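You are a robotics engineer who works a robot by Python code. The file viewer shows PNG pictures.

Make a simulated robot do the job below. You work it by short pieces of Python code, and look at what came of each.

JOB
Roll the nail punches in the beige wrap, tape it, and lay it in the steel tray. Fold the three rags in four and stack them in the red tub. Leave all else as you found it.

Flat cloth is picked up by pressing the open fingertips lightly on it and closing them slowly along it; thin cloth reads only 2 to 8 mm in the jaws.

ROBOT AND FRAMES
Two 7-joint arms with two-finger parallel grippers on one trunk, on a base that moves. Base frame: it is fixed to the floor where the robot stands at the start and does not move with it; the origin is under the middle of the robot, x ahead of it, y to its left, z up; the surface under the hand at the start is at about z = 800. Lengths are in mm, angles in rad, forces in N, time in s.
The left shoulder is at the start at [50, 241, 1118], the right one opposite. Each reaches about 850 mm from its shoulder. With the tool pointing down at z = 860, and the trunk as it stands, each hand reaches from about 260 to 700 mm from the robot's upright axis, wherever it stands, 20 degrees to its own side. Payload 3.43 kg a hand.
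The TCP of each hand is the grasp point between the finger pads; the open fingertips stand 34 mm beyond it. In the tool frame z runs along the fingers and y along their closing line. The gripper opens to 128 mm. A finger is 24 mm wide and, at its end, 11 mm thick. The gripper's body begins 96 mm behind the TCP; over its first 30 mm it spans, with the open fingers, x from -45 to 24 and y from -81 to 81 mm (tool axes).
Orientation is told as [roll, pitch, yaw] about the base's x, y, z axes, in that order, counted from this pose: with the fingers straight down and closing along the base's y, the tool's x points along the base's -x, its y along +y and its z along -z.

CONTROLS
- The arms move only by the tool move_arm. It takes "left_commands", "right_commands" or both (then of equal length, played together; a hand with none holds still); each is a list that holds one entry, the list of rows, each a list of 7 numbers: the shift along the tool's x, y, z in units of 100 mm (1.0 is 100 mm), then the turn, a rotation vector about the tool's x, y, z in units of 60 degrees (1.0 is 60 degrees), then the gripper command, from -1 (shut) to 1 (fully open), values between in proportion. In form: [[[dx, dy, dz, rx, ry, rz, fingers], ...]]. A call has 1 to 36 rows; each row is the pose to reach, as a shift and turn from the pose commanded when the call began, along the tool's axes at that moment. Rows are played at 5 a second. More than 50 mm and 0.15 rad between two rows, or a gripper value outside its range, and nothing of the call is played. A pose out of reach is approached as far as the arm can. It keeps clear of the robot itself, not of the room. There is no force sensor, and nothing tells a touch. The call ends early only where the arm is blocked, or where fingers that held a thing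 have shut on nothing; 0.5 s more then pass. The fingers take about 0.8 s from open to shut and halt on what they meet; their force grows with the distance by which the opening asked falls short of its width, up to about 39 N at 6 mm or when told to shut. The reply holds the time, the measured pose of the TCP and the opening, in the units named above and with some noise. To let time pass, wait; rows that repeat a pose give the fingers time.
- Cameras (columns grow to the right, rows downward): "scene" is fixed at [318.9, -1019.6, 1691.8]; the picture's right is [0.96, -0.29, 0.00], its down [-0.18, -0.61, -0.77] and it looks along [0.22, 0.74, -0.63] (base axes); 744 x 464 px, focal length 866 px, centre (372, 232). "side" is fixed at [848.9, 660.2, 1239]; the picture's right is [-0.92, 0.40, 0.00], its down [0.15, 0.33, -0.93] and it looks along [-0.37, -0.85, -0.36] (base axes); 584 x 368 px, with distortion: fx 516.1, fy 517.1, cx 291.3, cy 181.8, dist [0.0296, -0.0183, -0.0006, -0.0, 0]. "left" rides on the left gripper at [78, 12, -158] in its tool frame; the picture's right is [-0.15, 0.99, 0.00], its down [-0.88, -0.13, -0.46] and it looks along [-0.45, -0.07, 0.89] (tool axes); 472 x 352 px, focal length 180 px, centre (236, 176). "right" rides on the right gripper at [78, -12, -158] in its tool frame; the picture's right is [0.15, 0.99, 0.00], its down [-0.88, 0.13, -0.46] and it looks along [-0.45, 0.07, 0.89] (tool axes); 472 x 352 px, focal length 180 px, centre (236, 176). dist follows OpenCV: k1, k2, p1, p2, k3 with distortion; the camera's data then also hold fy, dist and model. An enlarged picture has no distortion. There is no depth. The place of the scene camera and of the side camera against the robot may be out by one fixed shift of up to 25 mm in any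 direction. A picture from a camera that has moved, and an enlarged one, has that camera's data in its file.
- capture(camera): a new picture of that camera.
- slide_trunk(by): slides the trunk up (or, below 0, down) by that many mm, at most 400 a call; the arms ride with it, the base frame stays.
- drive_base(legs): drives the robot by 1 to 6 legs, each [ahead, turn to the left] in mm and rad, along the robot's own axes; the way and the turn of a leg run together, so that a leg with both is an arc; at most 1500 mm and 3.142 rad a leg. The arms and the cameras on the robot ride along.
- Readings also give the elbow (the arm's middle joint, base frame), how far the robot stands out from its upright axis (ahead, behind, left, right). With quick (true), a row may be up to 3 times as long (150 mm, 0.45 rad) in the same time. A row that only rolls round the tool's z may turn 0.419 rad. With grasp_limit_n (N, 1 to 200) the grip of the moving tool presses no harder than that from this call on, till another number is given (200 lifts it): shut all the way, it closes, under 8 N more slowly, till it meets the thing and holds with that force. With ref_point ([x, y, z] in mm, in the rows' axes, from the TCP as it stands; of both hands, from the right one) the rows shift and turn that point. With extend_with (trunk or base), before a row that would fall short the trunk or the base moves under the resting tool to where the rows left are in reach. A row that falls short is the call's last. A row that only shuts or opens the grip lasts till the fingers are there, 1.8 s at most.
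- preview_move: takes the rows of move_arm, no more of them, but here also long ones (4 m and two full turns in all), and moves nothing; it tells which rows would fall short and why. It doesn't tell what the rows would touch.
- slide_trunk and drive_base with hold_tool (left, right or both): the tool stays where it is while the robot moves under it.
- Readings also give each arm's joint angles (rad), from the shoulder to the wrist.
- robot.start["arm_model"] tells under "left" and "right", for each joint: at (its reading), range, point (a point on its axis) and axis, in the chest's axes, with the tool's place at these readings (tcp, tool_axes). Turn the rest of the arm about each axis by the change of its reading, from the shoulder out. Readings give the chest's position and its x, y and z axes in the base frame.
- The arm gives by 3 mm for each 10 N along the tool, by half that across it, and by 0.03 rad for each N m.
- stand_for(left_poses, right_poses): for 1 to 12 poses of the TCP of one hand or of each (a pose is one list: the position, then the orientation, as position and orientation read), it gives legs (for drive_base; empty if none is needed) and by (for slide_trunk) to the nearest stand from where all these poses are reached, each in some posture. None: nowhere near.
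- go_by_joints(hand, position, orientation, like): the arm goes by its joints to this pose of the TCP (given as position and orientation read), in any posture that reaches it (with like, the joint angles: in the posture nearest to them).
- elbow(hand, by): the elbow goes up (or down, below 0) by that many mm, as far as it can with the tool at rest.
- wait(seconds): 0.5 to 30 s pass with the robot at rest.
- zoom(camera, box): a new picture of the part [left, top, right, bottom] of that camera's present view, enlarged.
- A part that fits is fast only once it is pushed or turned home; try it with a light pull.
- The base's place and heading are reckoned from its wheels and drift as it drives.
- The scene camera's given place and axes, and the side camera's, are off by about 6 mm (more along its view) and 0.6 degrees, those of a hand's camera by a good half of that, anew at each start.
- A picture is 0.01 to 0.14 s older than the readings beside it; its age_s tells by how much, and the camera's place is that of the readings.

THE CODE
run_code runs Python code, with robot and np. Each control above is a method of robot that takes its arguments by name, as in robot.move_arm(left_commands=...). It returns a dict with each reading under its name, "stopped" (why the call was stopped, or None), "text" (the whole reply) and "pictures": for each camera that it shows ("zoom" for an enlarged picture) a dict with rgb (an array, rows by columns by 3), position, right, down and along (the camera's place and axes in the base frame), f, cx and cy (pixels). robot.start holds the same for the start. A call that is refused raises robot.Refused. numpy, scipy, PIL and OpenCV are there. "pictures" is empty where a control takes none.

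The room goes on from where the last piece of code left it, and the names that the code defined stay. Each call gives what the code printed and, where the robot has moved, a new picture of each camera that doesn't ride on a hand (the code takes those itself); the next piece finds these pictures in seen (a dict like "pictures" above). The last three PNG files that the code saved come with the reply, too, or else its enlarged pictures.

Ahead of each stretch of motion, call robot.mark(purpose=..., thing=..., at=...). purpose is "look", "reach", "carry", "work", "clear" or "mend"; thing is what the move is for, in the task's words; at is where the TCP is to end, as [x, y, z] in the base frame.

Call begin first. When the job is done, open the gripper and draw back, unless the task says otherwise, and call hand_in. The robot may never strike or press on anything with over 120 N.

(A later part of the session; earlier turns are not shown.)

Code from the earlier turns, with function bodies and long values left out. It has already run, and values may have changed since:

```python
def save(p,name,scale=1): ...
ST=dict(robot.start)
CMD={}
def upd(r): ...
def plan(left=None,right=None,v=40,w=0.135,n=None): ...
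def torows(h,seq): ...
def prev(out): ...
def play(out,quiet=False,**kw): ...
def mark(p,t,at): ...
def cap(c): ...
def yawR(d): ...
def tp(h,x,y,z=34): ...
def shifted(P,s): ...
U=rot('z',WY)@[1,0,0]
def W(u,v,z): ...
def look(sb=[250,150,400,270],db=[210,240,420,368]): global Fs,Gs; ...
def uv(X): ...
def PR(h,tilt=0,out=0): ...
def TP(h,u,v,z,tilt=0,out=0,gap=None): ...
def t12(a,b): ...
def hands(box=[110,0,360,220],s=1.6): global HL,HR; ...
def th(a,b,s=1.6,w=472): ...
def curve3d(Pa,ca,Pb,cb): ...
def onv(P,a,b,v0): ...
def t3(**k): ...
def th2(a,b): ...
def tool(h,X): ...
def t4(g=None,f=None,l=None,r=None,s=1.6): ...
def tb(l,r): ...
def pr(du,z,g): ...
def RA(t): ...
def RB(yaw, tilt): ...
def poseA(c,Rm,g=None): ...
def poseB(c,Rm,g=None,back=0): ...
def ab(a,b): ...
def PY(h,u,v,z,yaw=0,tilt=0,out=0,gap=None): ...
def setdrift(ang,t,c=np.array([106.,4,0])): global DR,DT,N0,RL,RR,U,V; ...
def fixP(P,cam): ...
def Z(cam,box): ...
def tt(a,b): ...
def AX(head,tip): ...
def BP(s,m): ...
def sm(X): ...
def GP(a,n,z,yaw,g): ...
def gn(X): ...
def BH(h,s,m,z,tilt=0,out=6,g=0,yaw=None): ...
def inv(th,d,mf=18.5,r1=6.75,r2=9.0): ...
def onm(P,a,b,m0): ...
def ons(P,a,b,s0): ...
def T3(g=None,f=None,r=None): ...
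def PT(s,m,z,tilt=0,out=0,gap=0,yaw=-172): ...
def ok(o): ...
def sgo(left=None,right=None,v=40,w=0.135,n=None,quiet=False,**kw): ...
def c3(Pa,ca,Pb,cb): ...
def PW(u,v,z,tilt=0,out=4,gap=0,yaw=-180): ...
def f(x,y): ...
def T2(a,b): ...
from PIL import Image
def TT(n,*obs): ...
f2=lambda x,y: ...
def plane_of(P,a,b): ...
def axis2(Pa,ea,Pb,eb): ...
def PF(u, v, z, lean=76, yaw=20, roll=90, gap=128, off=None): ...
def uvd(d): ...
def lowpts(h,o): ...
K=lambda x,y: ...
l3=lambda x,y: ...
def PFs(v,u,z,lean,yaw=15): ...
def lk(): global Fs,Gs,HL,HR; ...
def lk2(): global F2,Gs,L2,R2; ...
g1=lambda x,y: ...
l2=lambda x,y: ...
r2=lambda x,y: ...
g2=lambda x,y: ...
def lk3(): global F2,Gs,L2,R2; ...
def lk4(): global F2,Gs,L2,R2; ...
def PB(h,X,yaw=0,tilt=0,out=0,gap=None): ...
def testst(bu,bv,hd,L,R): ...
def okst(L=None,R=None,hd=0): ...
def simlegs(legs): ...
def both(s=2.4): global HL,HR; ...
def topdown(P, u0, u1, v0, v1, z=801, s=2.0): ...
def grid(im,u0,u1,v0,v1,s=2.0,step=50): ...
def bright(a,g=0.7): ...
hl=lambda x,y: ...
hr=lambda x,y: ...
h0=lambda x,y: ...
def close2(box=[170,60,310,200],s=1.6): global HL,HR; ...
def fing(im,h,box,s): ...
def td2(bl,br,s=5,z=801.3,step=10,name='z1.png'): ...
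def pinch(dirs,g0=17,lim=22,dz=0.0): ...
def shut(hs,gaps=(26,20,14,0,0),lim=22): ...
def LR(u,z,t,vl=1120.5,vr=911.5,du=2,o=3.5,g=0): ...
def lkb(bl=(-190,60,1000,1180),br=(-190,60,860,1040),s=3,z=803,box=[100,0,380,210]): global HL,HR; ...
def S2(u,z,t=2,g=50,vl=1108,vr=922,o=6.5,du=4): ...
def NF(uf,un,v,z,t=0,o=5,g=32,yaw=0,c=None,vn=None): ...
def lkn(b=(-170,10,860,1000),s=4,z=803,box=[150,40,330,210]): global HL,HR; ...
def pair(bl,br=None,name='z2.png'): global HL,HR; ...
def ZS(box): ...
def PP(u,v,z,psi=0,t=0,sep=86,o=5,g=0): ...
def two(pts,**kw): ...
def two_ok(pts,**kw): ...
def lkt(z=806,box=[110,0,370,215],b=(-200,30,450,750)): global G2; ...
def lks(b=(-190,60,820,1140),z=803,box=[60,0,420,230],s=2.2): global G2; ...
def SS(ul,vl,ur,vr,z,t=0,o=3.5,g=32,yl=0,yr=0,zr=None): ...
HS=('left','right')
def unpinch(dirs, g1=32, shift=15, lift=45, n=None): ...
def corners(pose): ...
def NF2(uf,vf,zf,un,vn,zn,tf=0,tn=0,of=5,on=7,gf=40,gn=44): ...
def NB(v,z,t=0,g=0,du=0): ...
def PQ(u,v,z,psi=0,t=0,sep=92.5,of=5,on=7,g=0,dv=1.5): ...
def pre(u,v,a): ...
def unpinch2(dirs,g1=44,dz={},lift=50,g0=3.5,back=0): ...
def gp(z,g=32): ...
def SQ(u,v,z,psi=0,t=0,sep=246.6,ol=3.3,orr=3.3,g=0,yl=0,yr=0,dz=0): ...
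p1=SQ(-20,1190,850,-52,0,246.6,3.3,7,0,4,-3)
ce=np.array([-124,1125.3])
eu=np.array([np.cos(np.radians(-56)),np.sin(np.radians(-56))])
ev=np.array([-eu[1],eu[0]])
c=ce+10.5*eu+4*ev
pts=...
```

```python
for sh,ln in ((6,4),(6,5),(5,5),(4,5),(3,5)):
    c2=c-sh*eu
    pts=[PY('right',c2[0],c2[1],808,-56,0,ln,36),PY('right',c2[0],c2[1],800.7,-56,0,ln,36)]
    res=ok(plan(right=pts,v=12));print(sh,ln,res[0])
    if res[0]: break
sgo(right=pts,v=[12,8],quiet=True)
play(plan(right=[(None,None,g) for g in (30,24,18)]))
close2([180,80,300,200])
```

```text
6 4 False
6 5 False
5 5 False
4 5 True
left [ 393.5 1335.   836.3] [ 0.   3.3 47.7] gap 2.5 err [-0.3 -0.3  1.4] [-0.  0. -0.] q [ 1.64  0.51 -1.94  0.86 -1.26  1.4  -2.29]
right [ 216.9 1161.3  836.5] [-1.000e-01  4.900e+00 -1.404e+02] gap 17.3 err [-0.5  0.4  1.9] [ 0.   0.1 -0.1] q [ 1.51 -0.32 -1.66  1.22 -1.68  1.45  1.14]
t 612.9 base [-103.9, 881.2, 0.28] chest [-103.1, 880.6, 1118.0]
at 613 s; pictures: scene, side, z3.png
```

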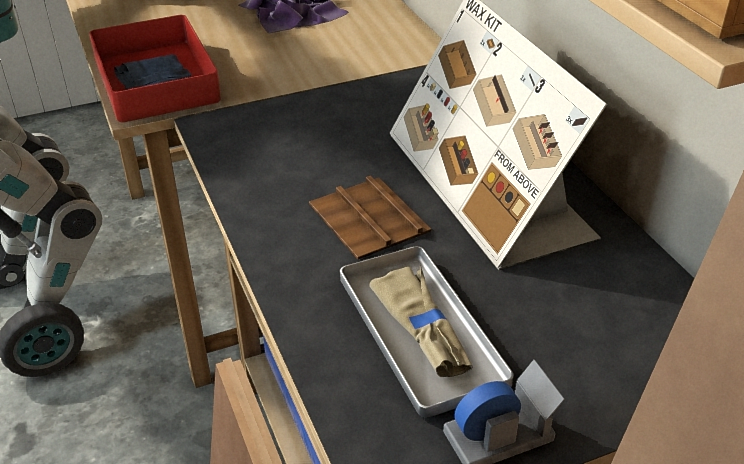

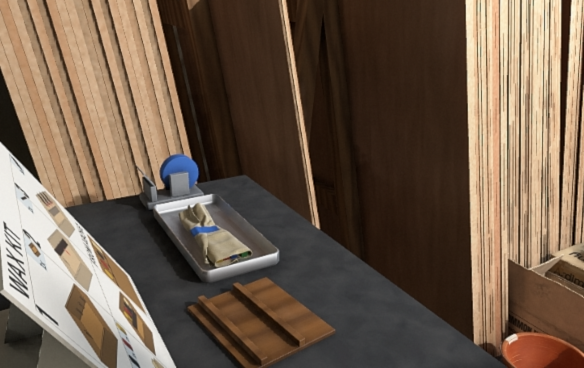

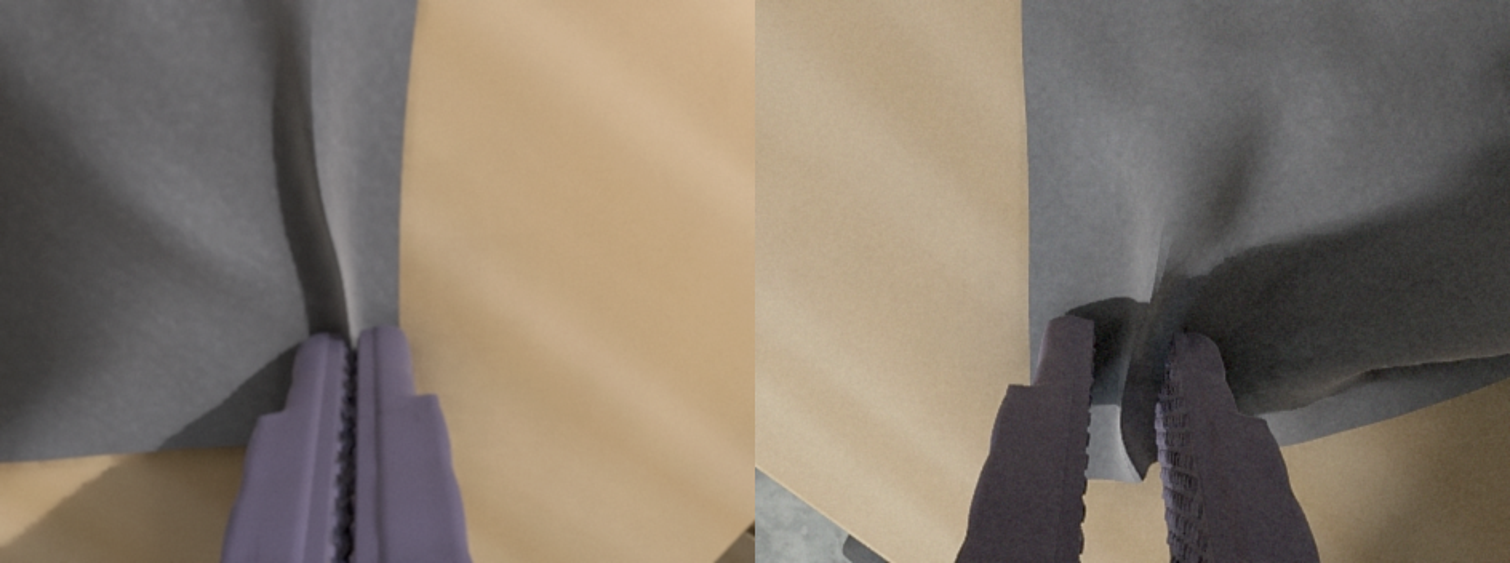

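```python
shut(['right'],gaps=(12,0))
SEP=245
pts=[SQ(-16,1188,850,-51,0,SEP,3.3,5,0,3,-3),SQ(5,1150,940,-44,0,SEP),SQ(0,1095,1030,-30,0,SEP),SQ(-50,1040,1095,-14,0,SEP),SQ(-150,1010,1100,0,0,SEP)]
vv=[16,32,36,36,34]
res=two_ok(pts,v=vv);print(res)
if res[1][0] and min(ST['left_finger_gap'],ST['right_finger_gap'])>1.2:
    mark('carry','grey rag',pts[-1][0][0])
    two(pts,v=vv)
    both()
```

```text
left [ 393.5 1335.   836.3] [ 0.   3.3 47.7] gap 2.5 err [-0.3 -0.3  1.4] [-0.  0. -0.] q [ 1.64  0.51 -1.94  0.86 -1.26  1.4  -2.29]
right [ 217.4 1160.9  836.5] [   0.     5.  -140.5] gap 2.2 err [ 0.  -0.   1.9] [-0.   0.  -0.2] q [ 1.51 -0.31 -1.66  1.22 -1.68  1.45  1.14]
t 614.8 base [-103.9, 881.2, 0.28] chest [-103.1, 880.5, 1118.0]
(20, (True, 'every row is in reach'))
left [ 186.2 1171.8 1134. ] [ 0.3  3.2 95.6] gap 2.5 err [0.6 0.  0.1] [ 0.1  0.3 -0.1] q [ 2.43  0.81 -1.8   1.84 -0.86  1.77 -0.71]
right [ 211.1  923.8 1133.6] [ -0.1   3.3 -84.4] gap 2.2 err [ 0.6 -0.3 -0.3] [ 0.   0.1 -0.1] q [ 2.15  0.41 -1.35  1.82 -0.93  1.77  0.18]
t 619.4 base [-103.8, 881.2, 0.28] chest [-102.5, 881.0, 1118.3]
at 619 s; pictures: scene, side, z1.png, z2.png
```

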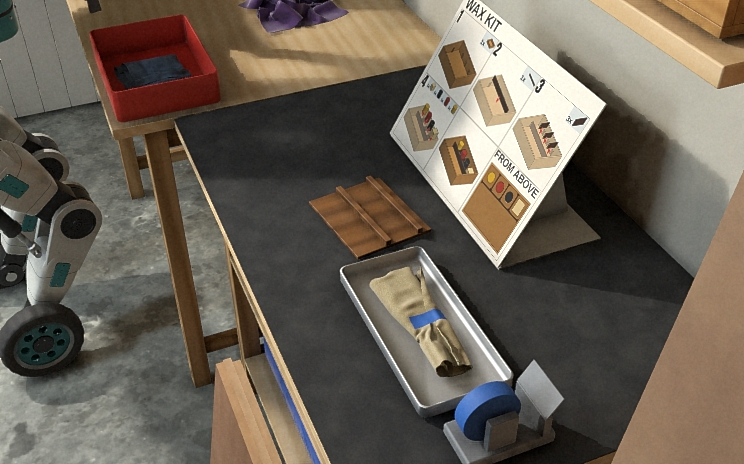

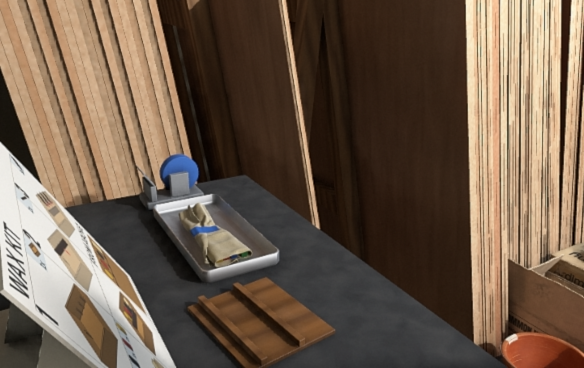

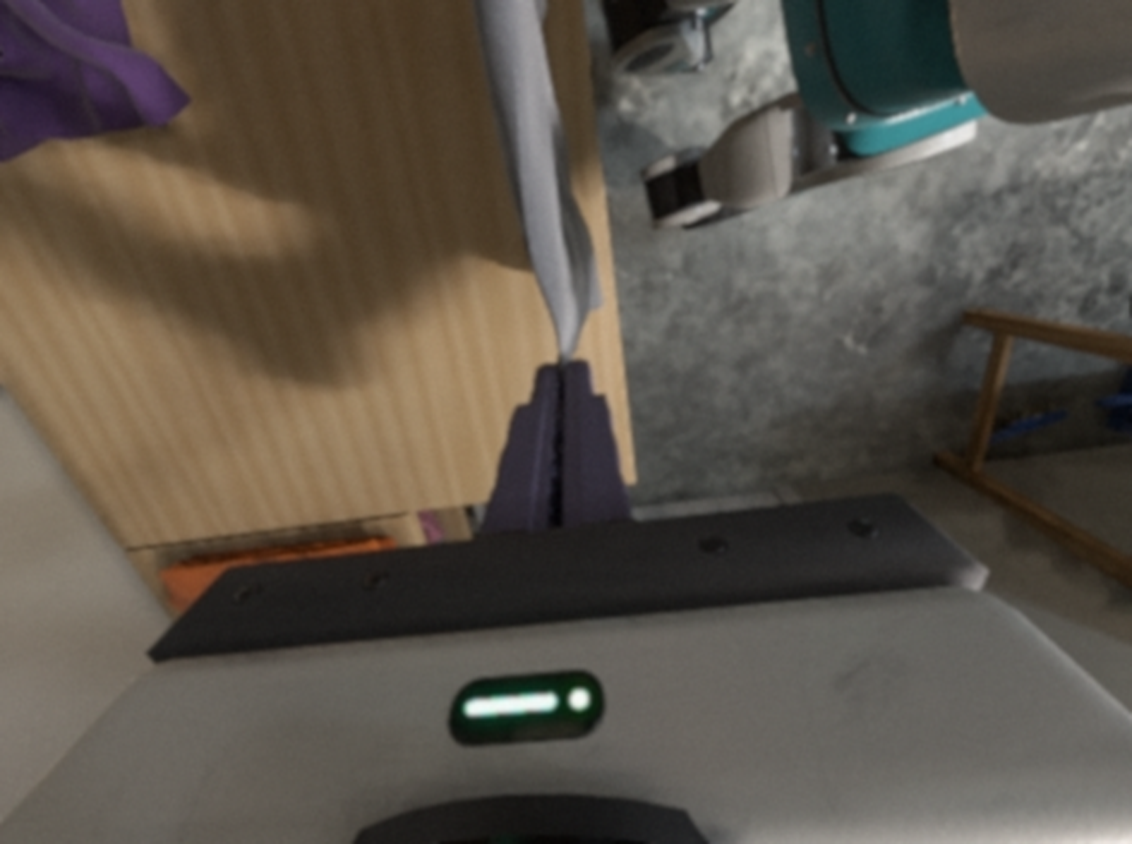

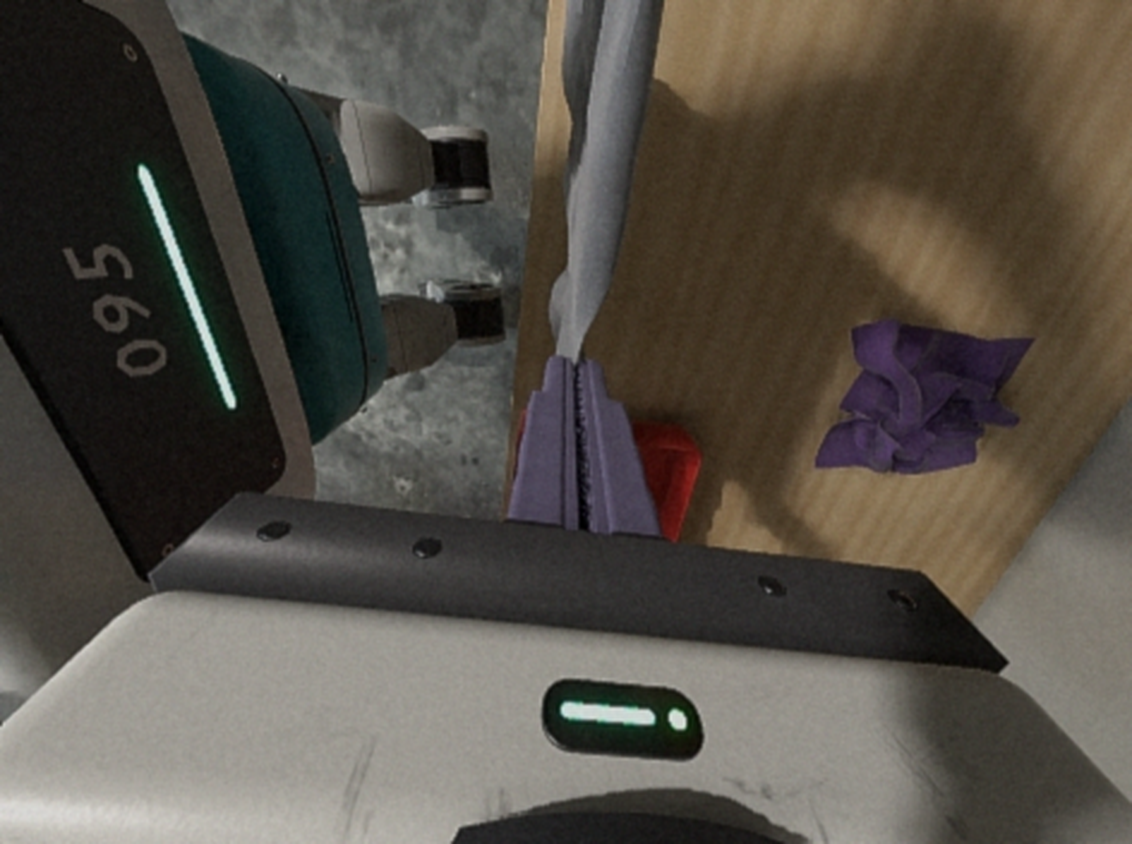

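```python
pts=[SQ(-178,1010,1080,0,0,SEP),SQ(-168,1010,1064,0,0,SEP),SQ(-125,1010,1054,0,0,SEP),SQ(-88,1010,1028,0,0,SEP),SQ(-15,1010,960,0,0,SEP),SQ(36,1010,903,0,0,SEP)]
vv=[18,14,18,22,26,22]
res=two_ok(pts,v=vv);print(res)
if res[1][0]:
    mark('work','grey rag',pts[-1][0][0])
    two(pts,v=vv)
    lks(b=(-200,80,830,1190),z=801.5,box=[100,0,460,268],s=2.2)
```

```text
(18, (True, 'every row is in reach'))
left [ 370.9 1190.6  936.5] [ 0.   3.3 95.9] gap 2.5 err [ 0.2  0.2 -0.4] [-0.  -0.   0.2] q [ 1.92  0.5  -1.96  1.35 -1.18  1.4  -0.99]
right [395.3 943.  937. ] [ -0.1   3.3 -84.4] gap 2.2 err [-0.3  0.3  0.1] [ 0.   0.1 -0.1] q [ 1.74  0.42 -1.63  1.52 -1.4   1.53 -0.3 ]
t 626.8 base [-103.9, 881.2, 0.28] chest [-102.9, 880.9, 1118.8]
at 627 s; pictures: scene, side, z2.png, z1.png, z3.png
```

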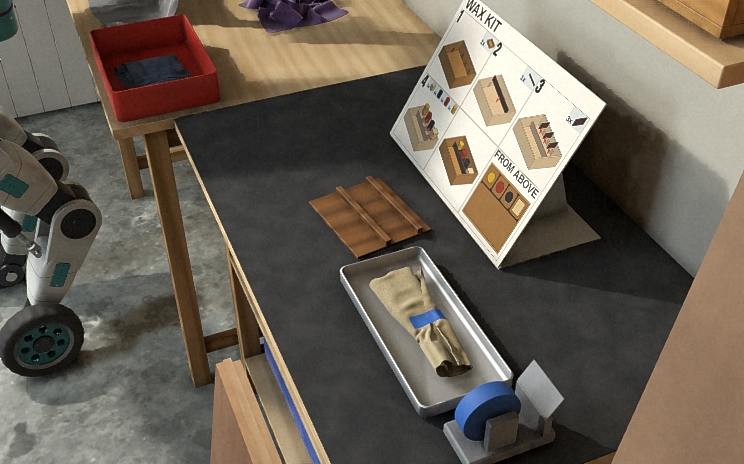

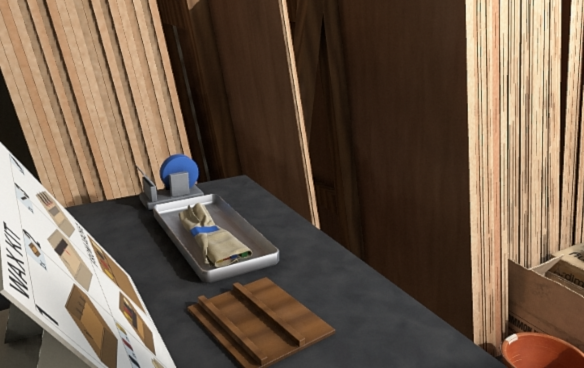

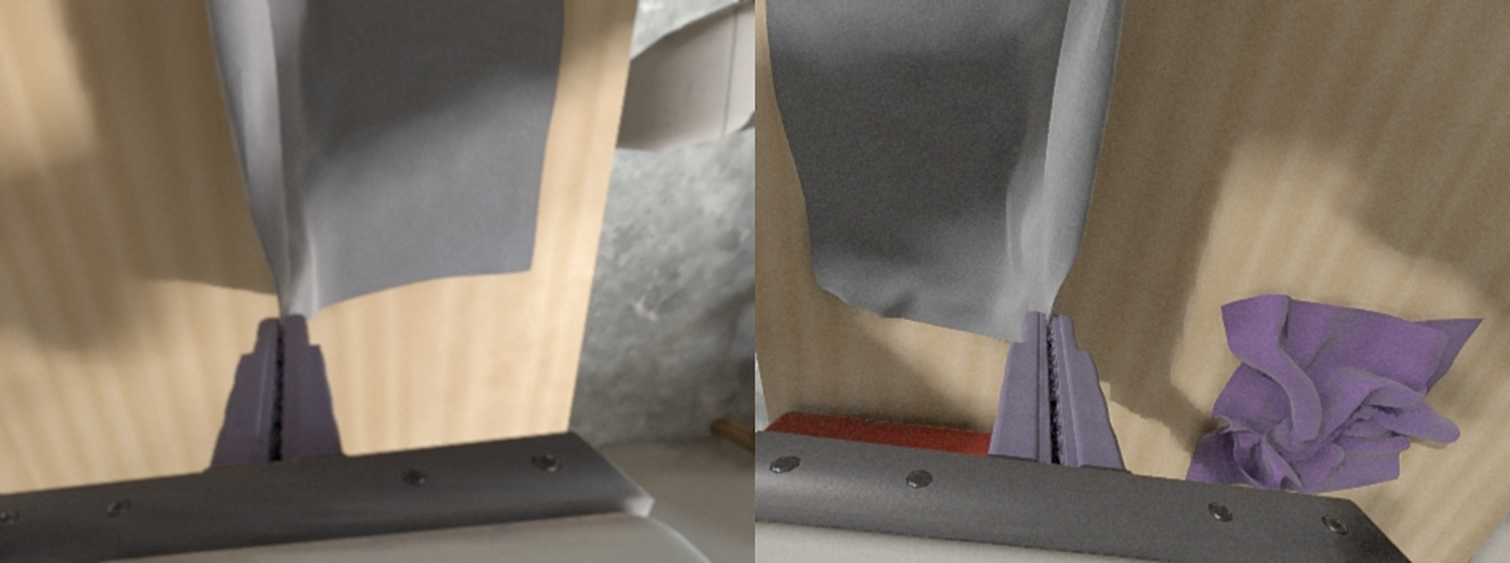

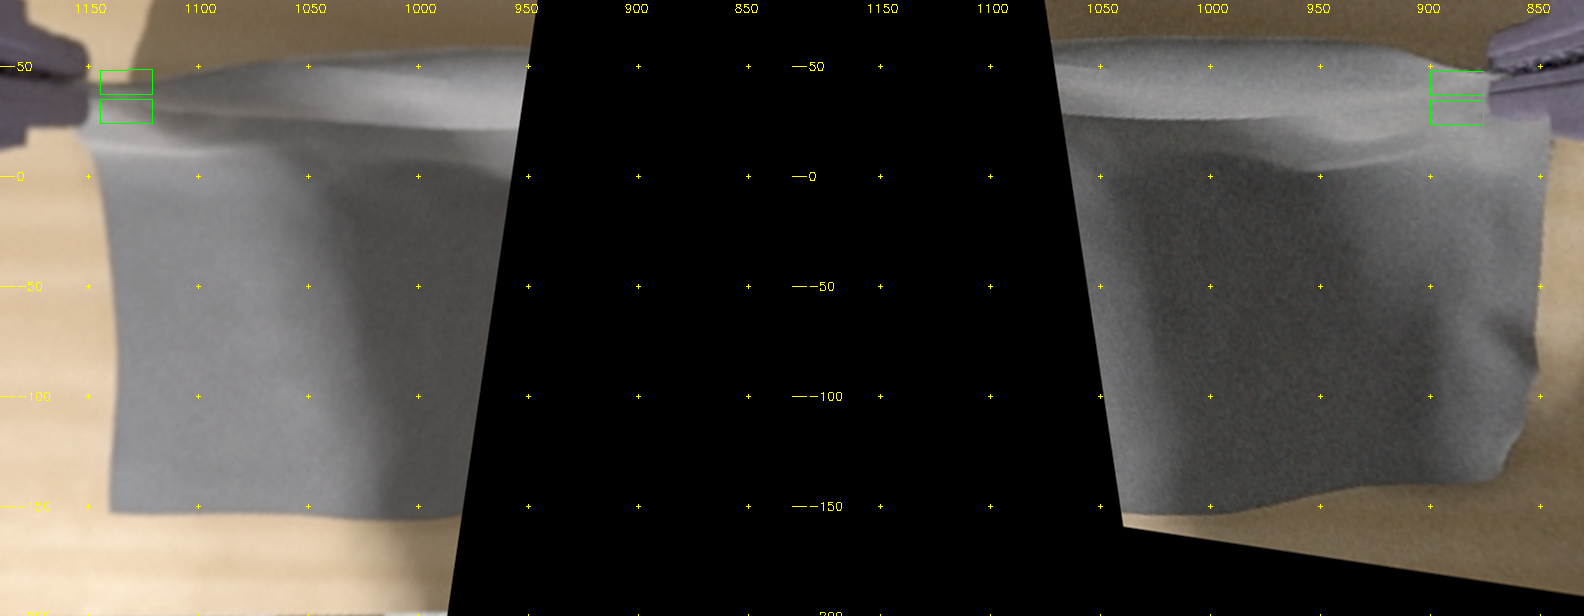

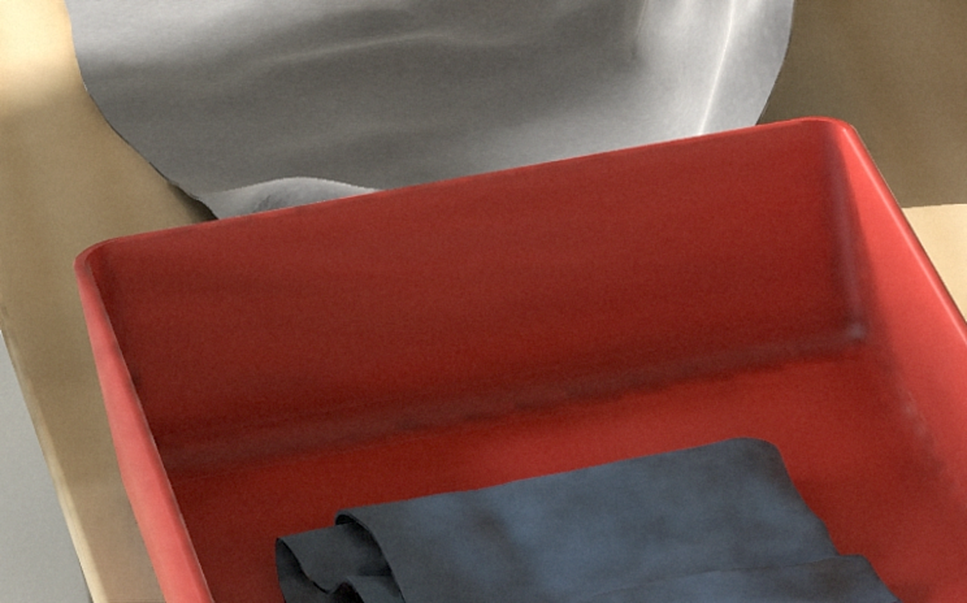

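```python
HR=Z('right',[110,85,210,175]);save(dict(rgb=bright(HR['rgb'],.55)),'z2.png',2)
b=(-170,-20,820,960)
Image.fromarray(grid(bright(topdown(HR,*b,z=801.5,s=5),.55),*b,s=5,step=10)).save('z1.png')
```

```text
at 627 s; pictures: z2.png, z1.png
```

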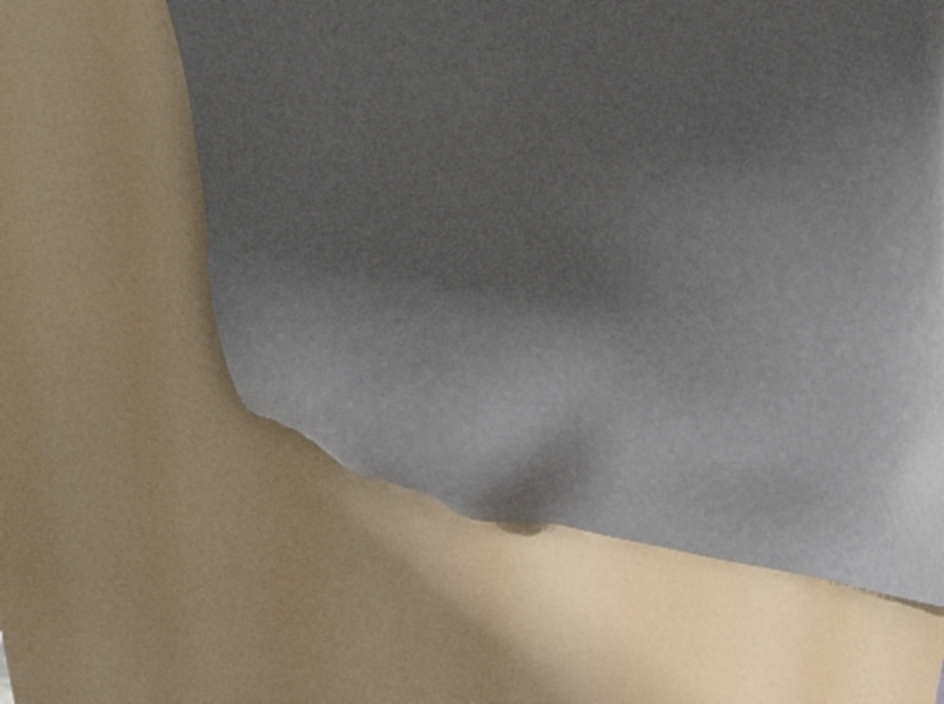

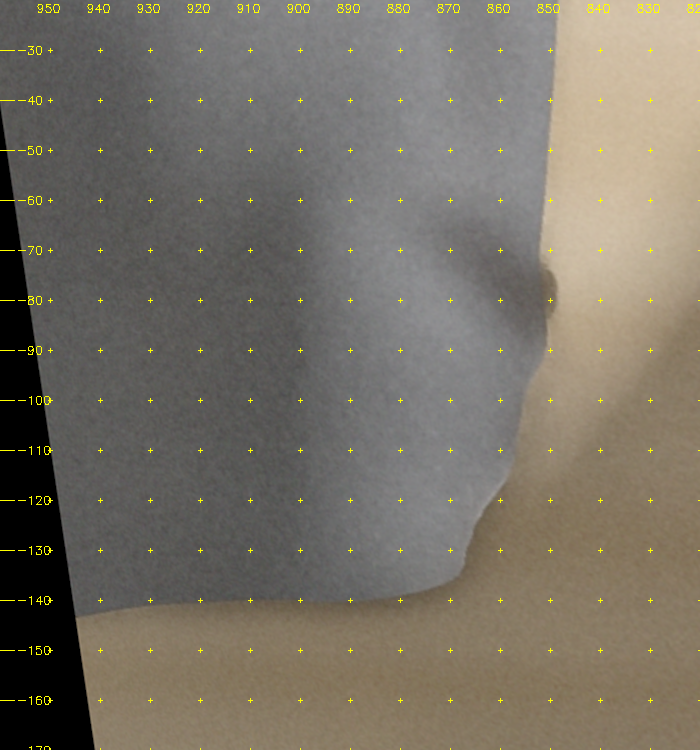

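```python
def SR(ul,ur,vc,z,g=0,t=0):
    du=ur-ul;psi=np.degrees(np.arcsin(du/SEP));return SQ((ul+ur)/2,vc,z,psi,t,SEP,g=g,yl=-psi/2,yr=-psi/2)
pts=[SR(-22,-12,1005,904),SR(-78,-60,1000,870),SR(-111,-90,998,830),SR(-117,-94,997.5,811),SR(-117,-94,997.5,803.2)]
vv=[22,22,20,12,7]
res=two_ok(pts,v=vv);print(res)
if res[1][0]:
    mark('work','grey rag',pts[-1][0][0])
    two(pts,v=vv)
    lks(b=(-200,80,830,1190),z=802.5,box=[60,0,420,268],s=2.2)
```

```text
(13, (True, 'every row is in reach'))
left [ 219.5 1161.4  837.9] [ 0.   3.3 98.3] gap 2.5 err [-0.2 -0.7  0.8] [-0.  -0.  -0.1] q [ 1.91  0.77 -2.13  2.07 -1.47  1.13 -0.51]
right [267.1 919.  839.9] [  0.1   3.7 -81.7] gap 2.2 err [-0.4  1.2  2.8] [ 0.4 -0.1 -0.1] q [ 1.61  0.51 -1.76  2.04 -1.62  1.34  0.09]
t 629.8 base [-103.9, 881.2, 0.28] chest [-103.2, 880.8, 1119.4]
at 630 s; pictures: scene, side, z2.png, z1.png, z3.png
```

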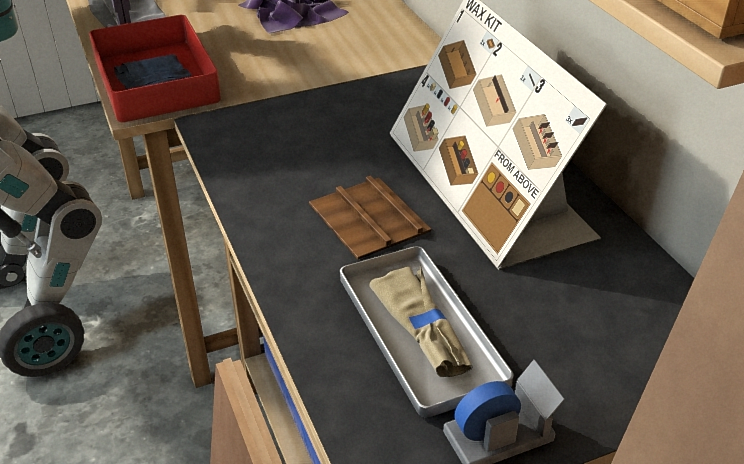

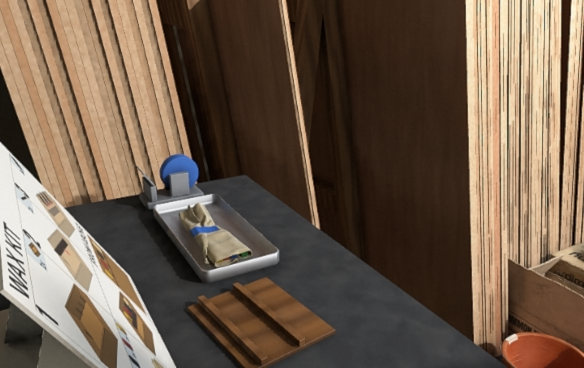

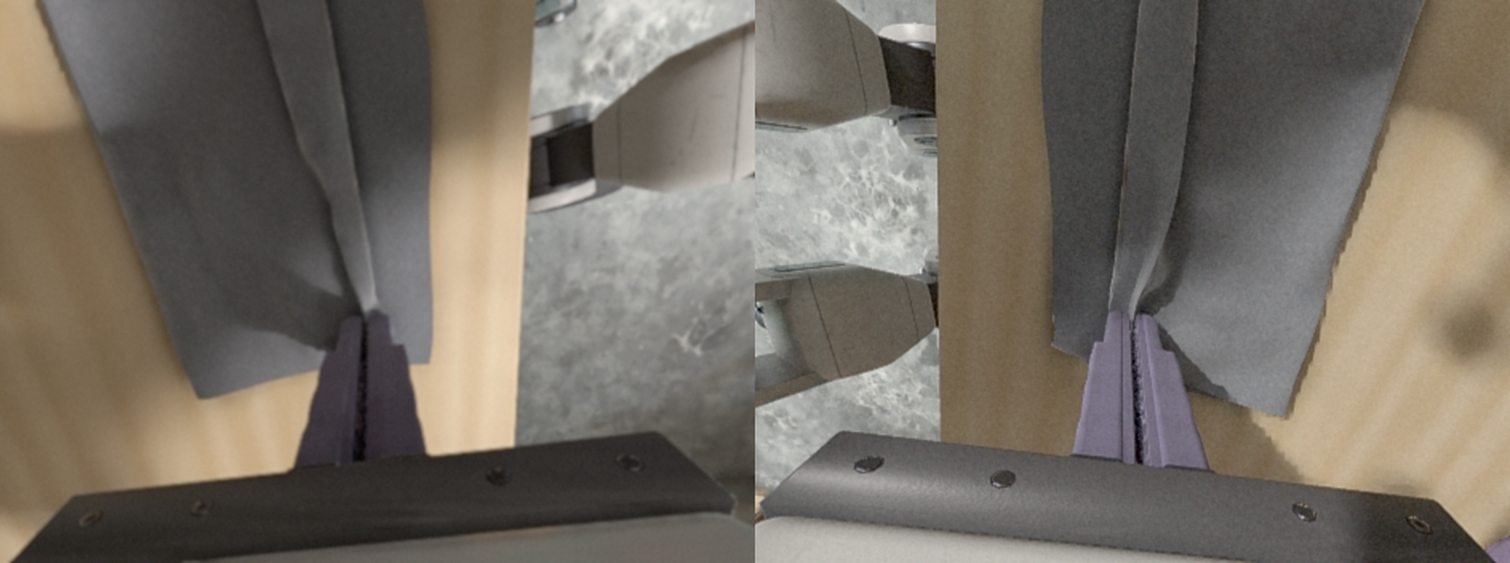

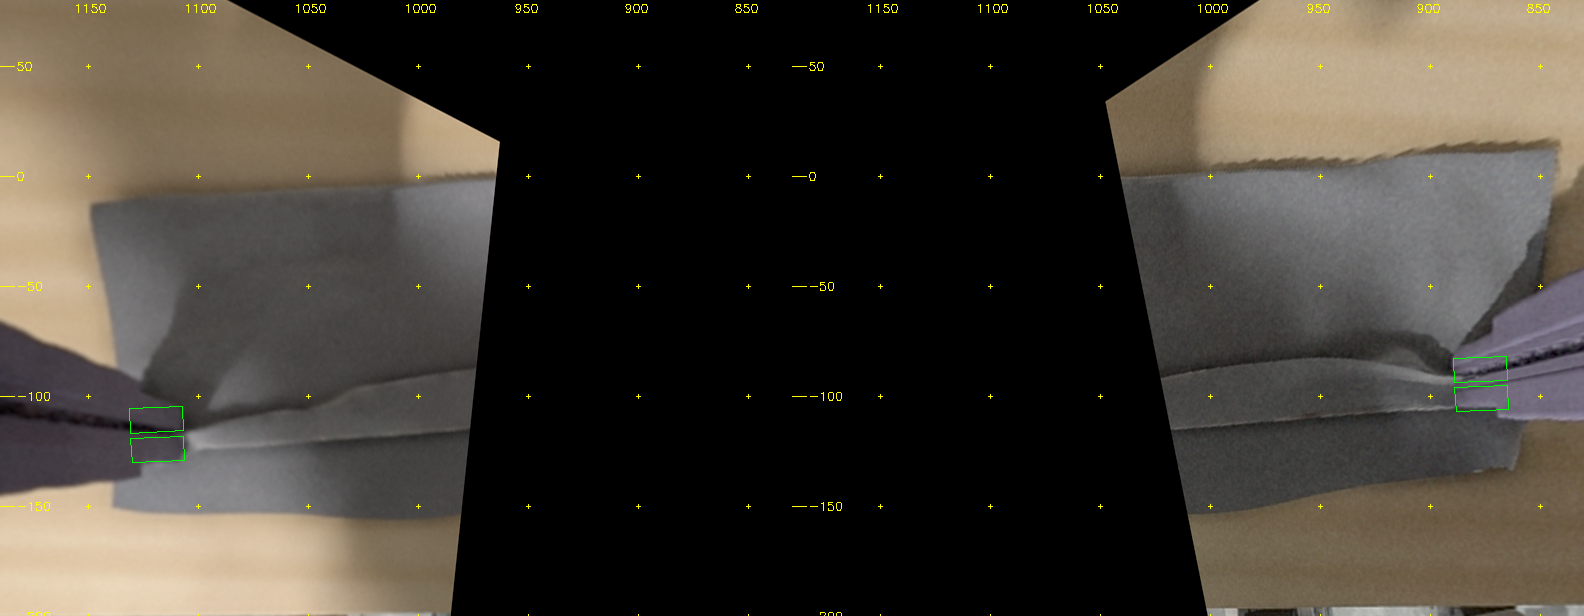

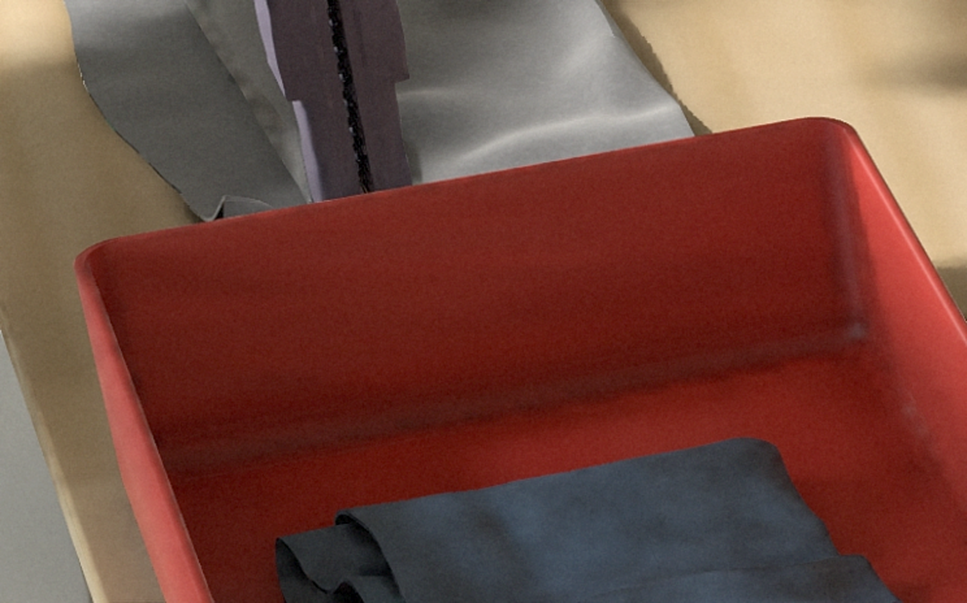

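```python
def unpinch3(spec,lift=50,g0=2.5,back=0,n=4):
    wp={}
    for h,(d,g1,dz) in spec.items():
        p,Rm=CMD[h];d=np.array(d,float);e=np.array([0,0,1.]);p=p+e*dz
        gs=list(np.linspace(12,g1,n));sh=[0]+[(g-g0)/2 for g in gs]
        w=[(p+d*s_,Rm,g) for s_,g in zip(sh,gs+[g1])]
        w+=[(p+d*(sh[-1]+1)+e*10,Rm,g1),(p+d*(sh[-1]-back)+e*lift,Rm,g1)]
        wp[h]=w
    o=plan(wp.get('left'),wp.get('right'),v=24);return play(o,grasp_limit_n=200)
mark('clear','grey rag',CMD['left'][0]+[0,0,50])
unpinch3({'left':(-U,34,-0.4),'right':(-U,38,1.2)},lift=50,back=10)
lks(b=(-200,80,830,1190),z=802.5,box=[60,0,420,268],s=2.2)
```

```text
left [ 213.5 1161.3  886.8] [ 0.   3.4 98.3] gap 34.2 err [-0.5 -0.2  0.1] [-0.1 -0.  -0.1] q [ 2.02  0.81 -2.09  2.1  -1.36  1.22 -0.53]
right [259.5 916.6 888.5] [  0.    3.6 -81.8] gap 38.2 err [-0.3 -0.4  0.2] [ 0.3  0.  -0.2] q [ 1.71  0.52 -1.7   2.07 -1.5   1.4   0.11]
t 631.9 base [-103.9, 881.2, 0.28] chest [-102.7, 880.8, 1119.0]
at 632 s; pictures: scene, side, z2.png, z1.png, z3.png
```

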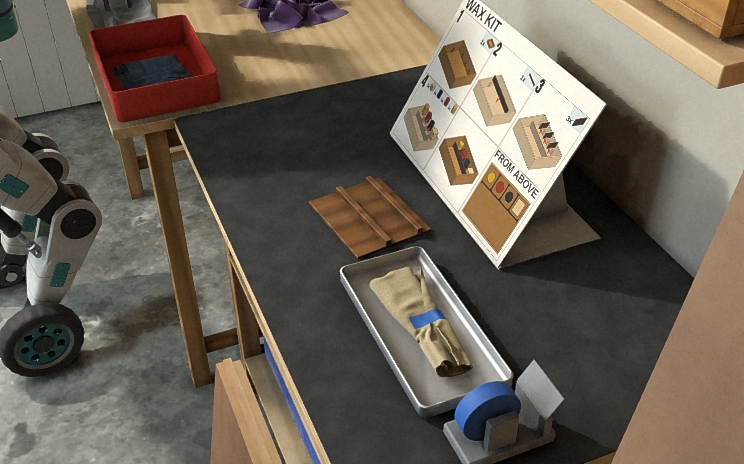

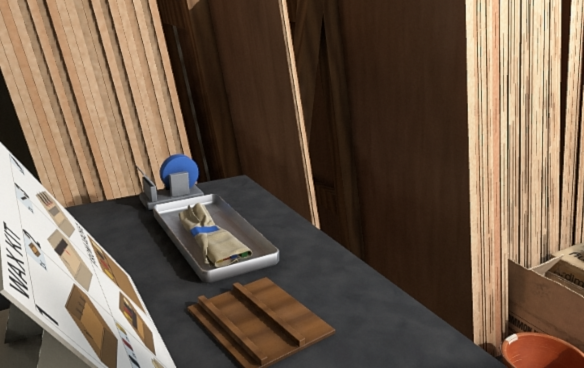

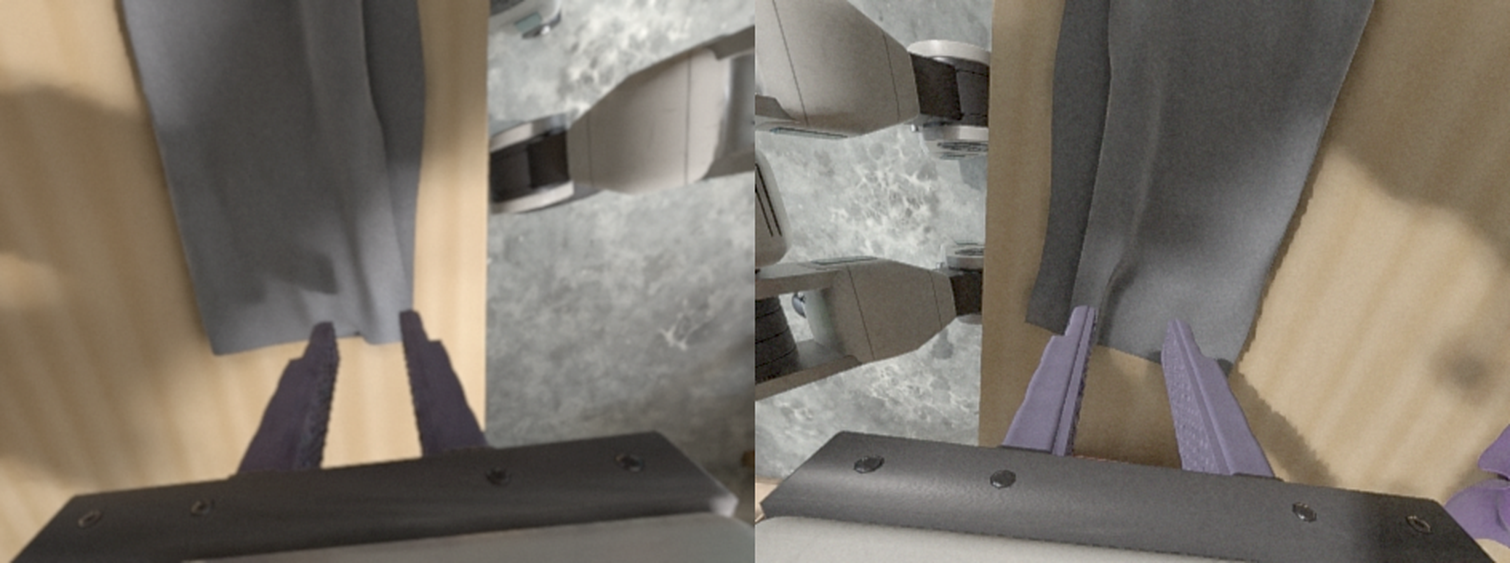

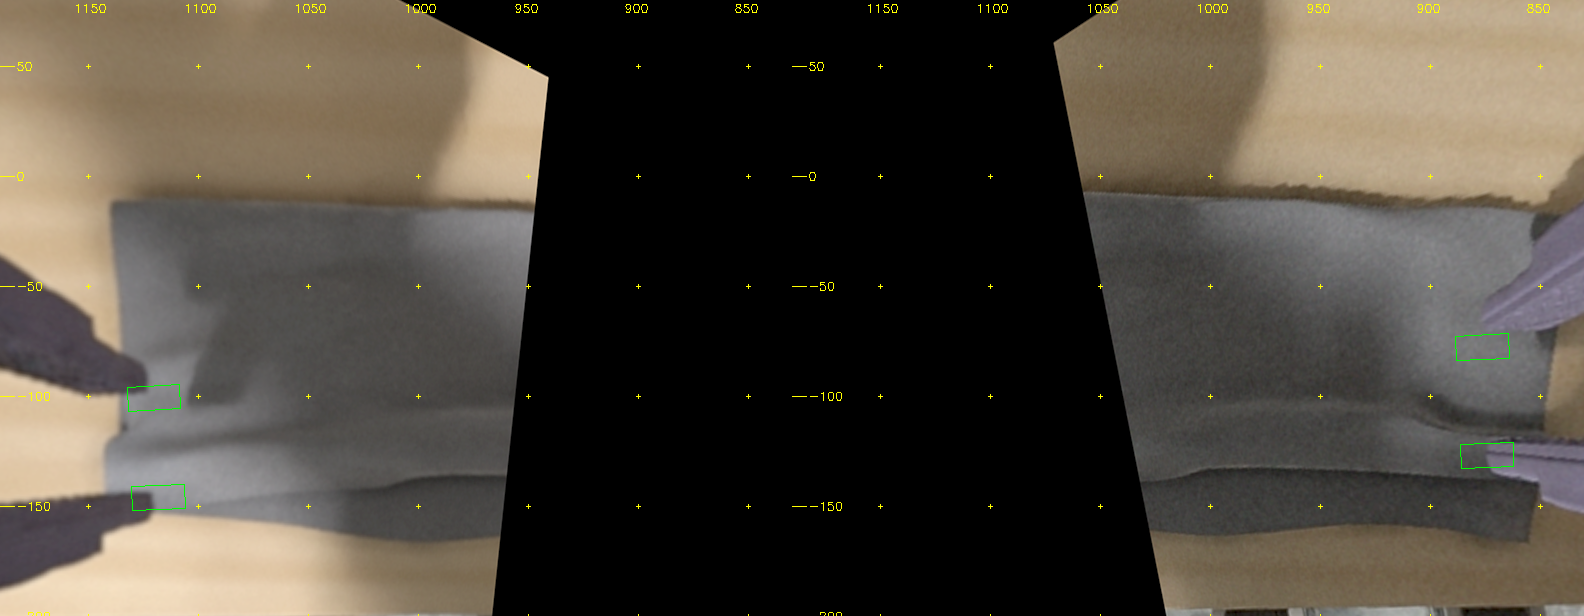

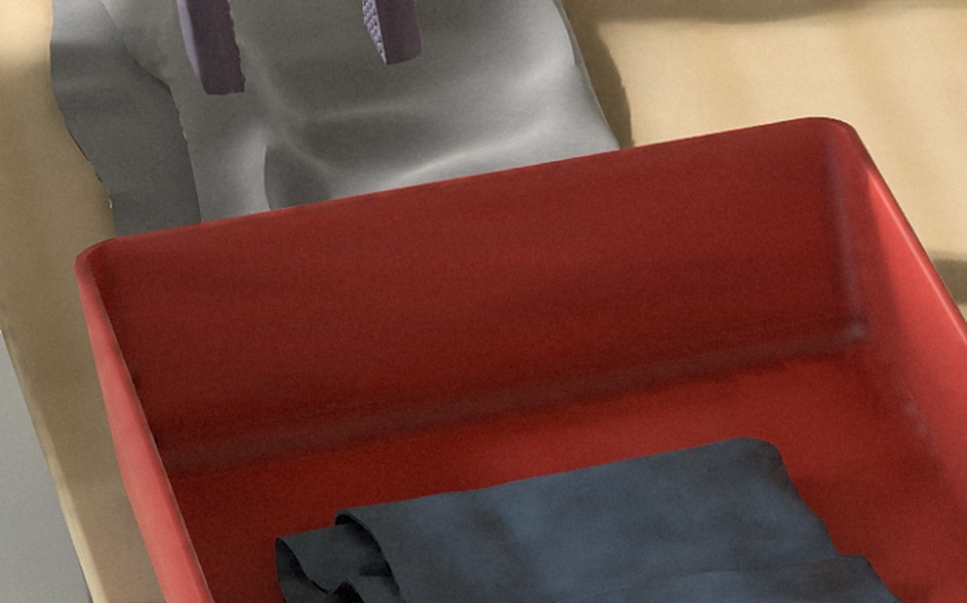

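```python
HR=Z('right',[175,85,305,200]);save(dict(rgb=bright(HR['rgb'],.6)),'z2.png',2.2)
b=(-185,5,825,960)
Image.fromarray(fing(grid(bright(topdown(HR,*b,z=803,s=4.5),.6),*b,s=4.5,step=10),'right',b,4.5)).save('z1.png')
G2=ZS([80,0,160,30]);save(dict(rgb=bright(G2['rgb'],.8)),'z3.png',1.5)
```

```text
at 632 s; pictures: z2.png, z1.png, z3.png
```

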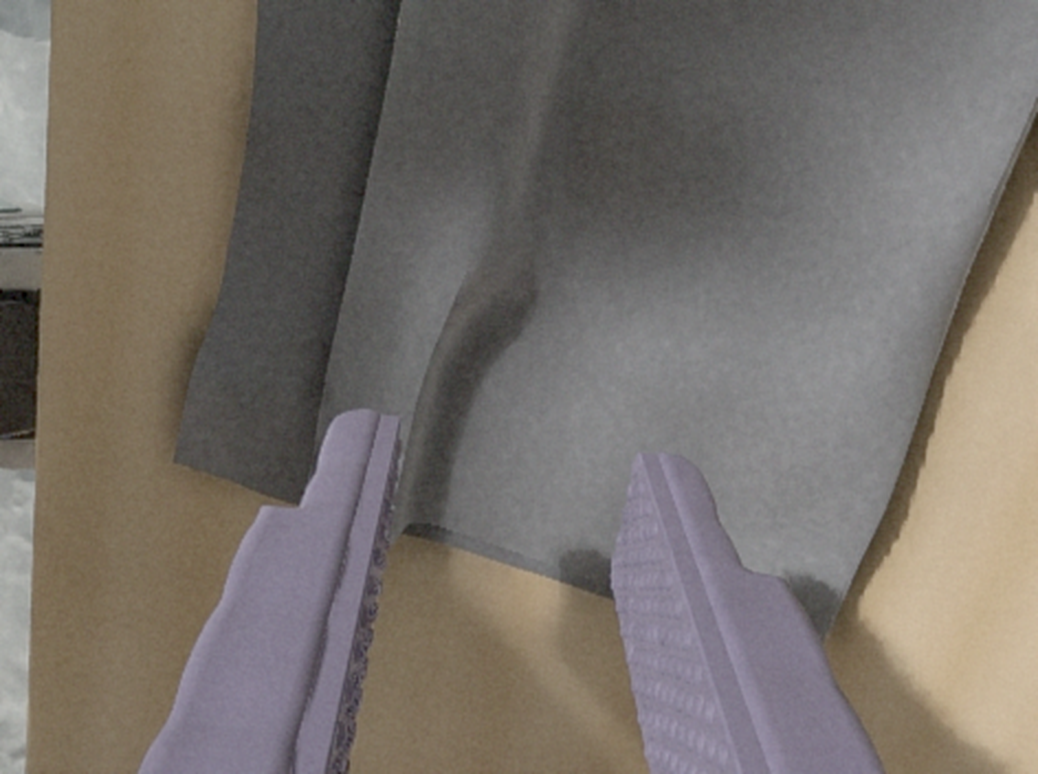

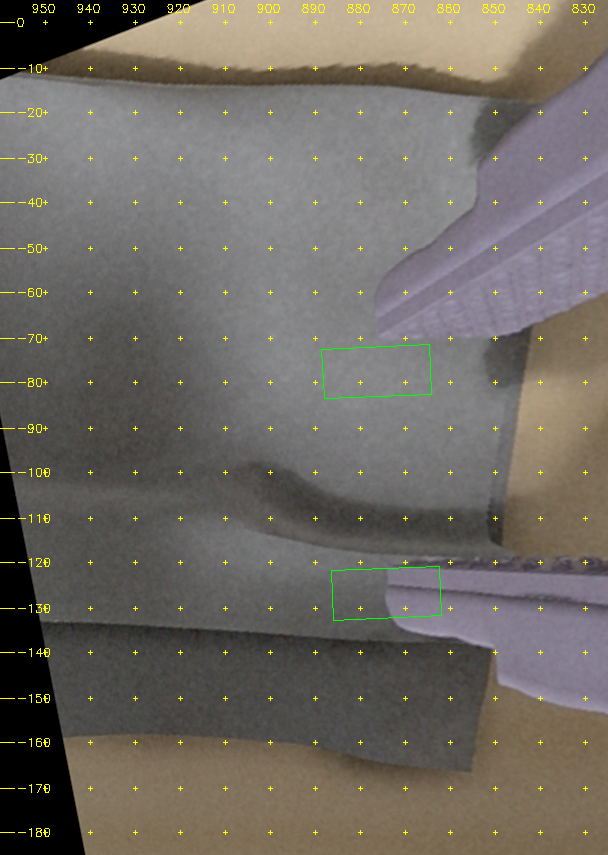

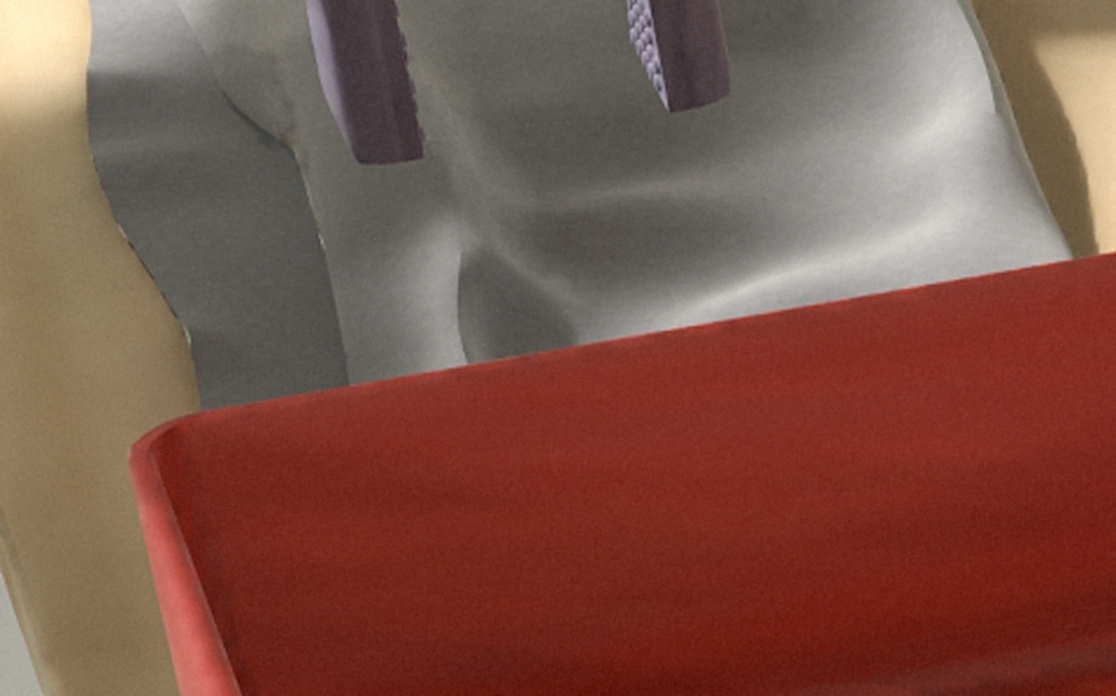

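```python
pts=[PY('right',-117,869,820,-2,0,3.3,22),PY('right',-117,869,803.9,-2,0,3.3,22)]
mark('reach','grey rag',pts[-1][0])
sgo(right=pts,v=[20,9],quiet=True)
shut(['right'],gaps=(13,0))
HR=Z('right',[185,85,295,195]);save(dict(rgb=bright(HR['rgb'],.6)),'z2.png',1.8)
```

```text
left [ 213.6 1161.4  886.9] [ 0.   3.4 98.3] gap 34.2 err [-0.4 -0.1  0.2] [-0.1 -0.  -0.1] q [ 2.02  0.81 -2.09  2.1  -1.36  1.22 -0.53]
right [244.8 909.  838.3] [ -0.1   3.4 -86.1] gap 2.2 err [-0.3 -0.   0.5] [0.1 0.1 0.2] q [ 1.62  0.52 -1.78  2.12 -1.64  1.33  0.25]
t 634.9 base [-103.9, 881.2, 0.28] chest [-103.0, 880.8, 1119.1]
at 635 s; pictures: scene, side, z2.png
```

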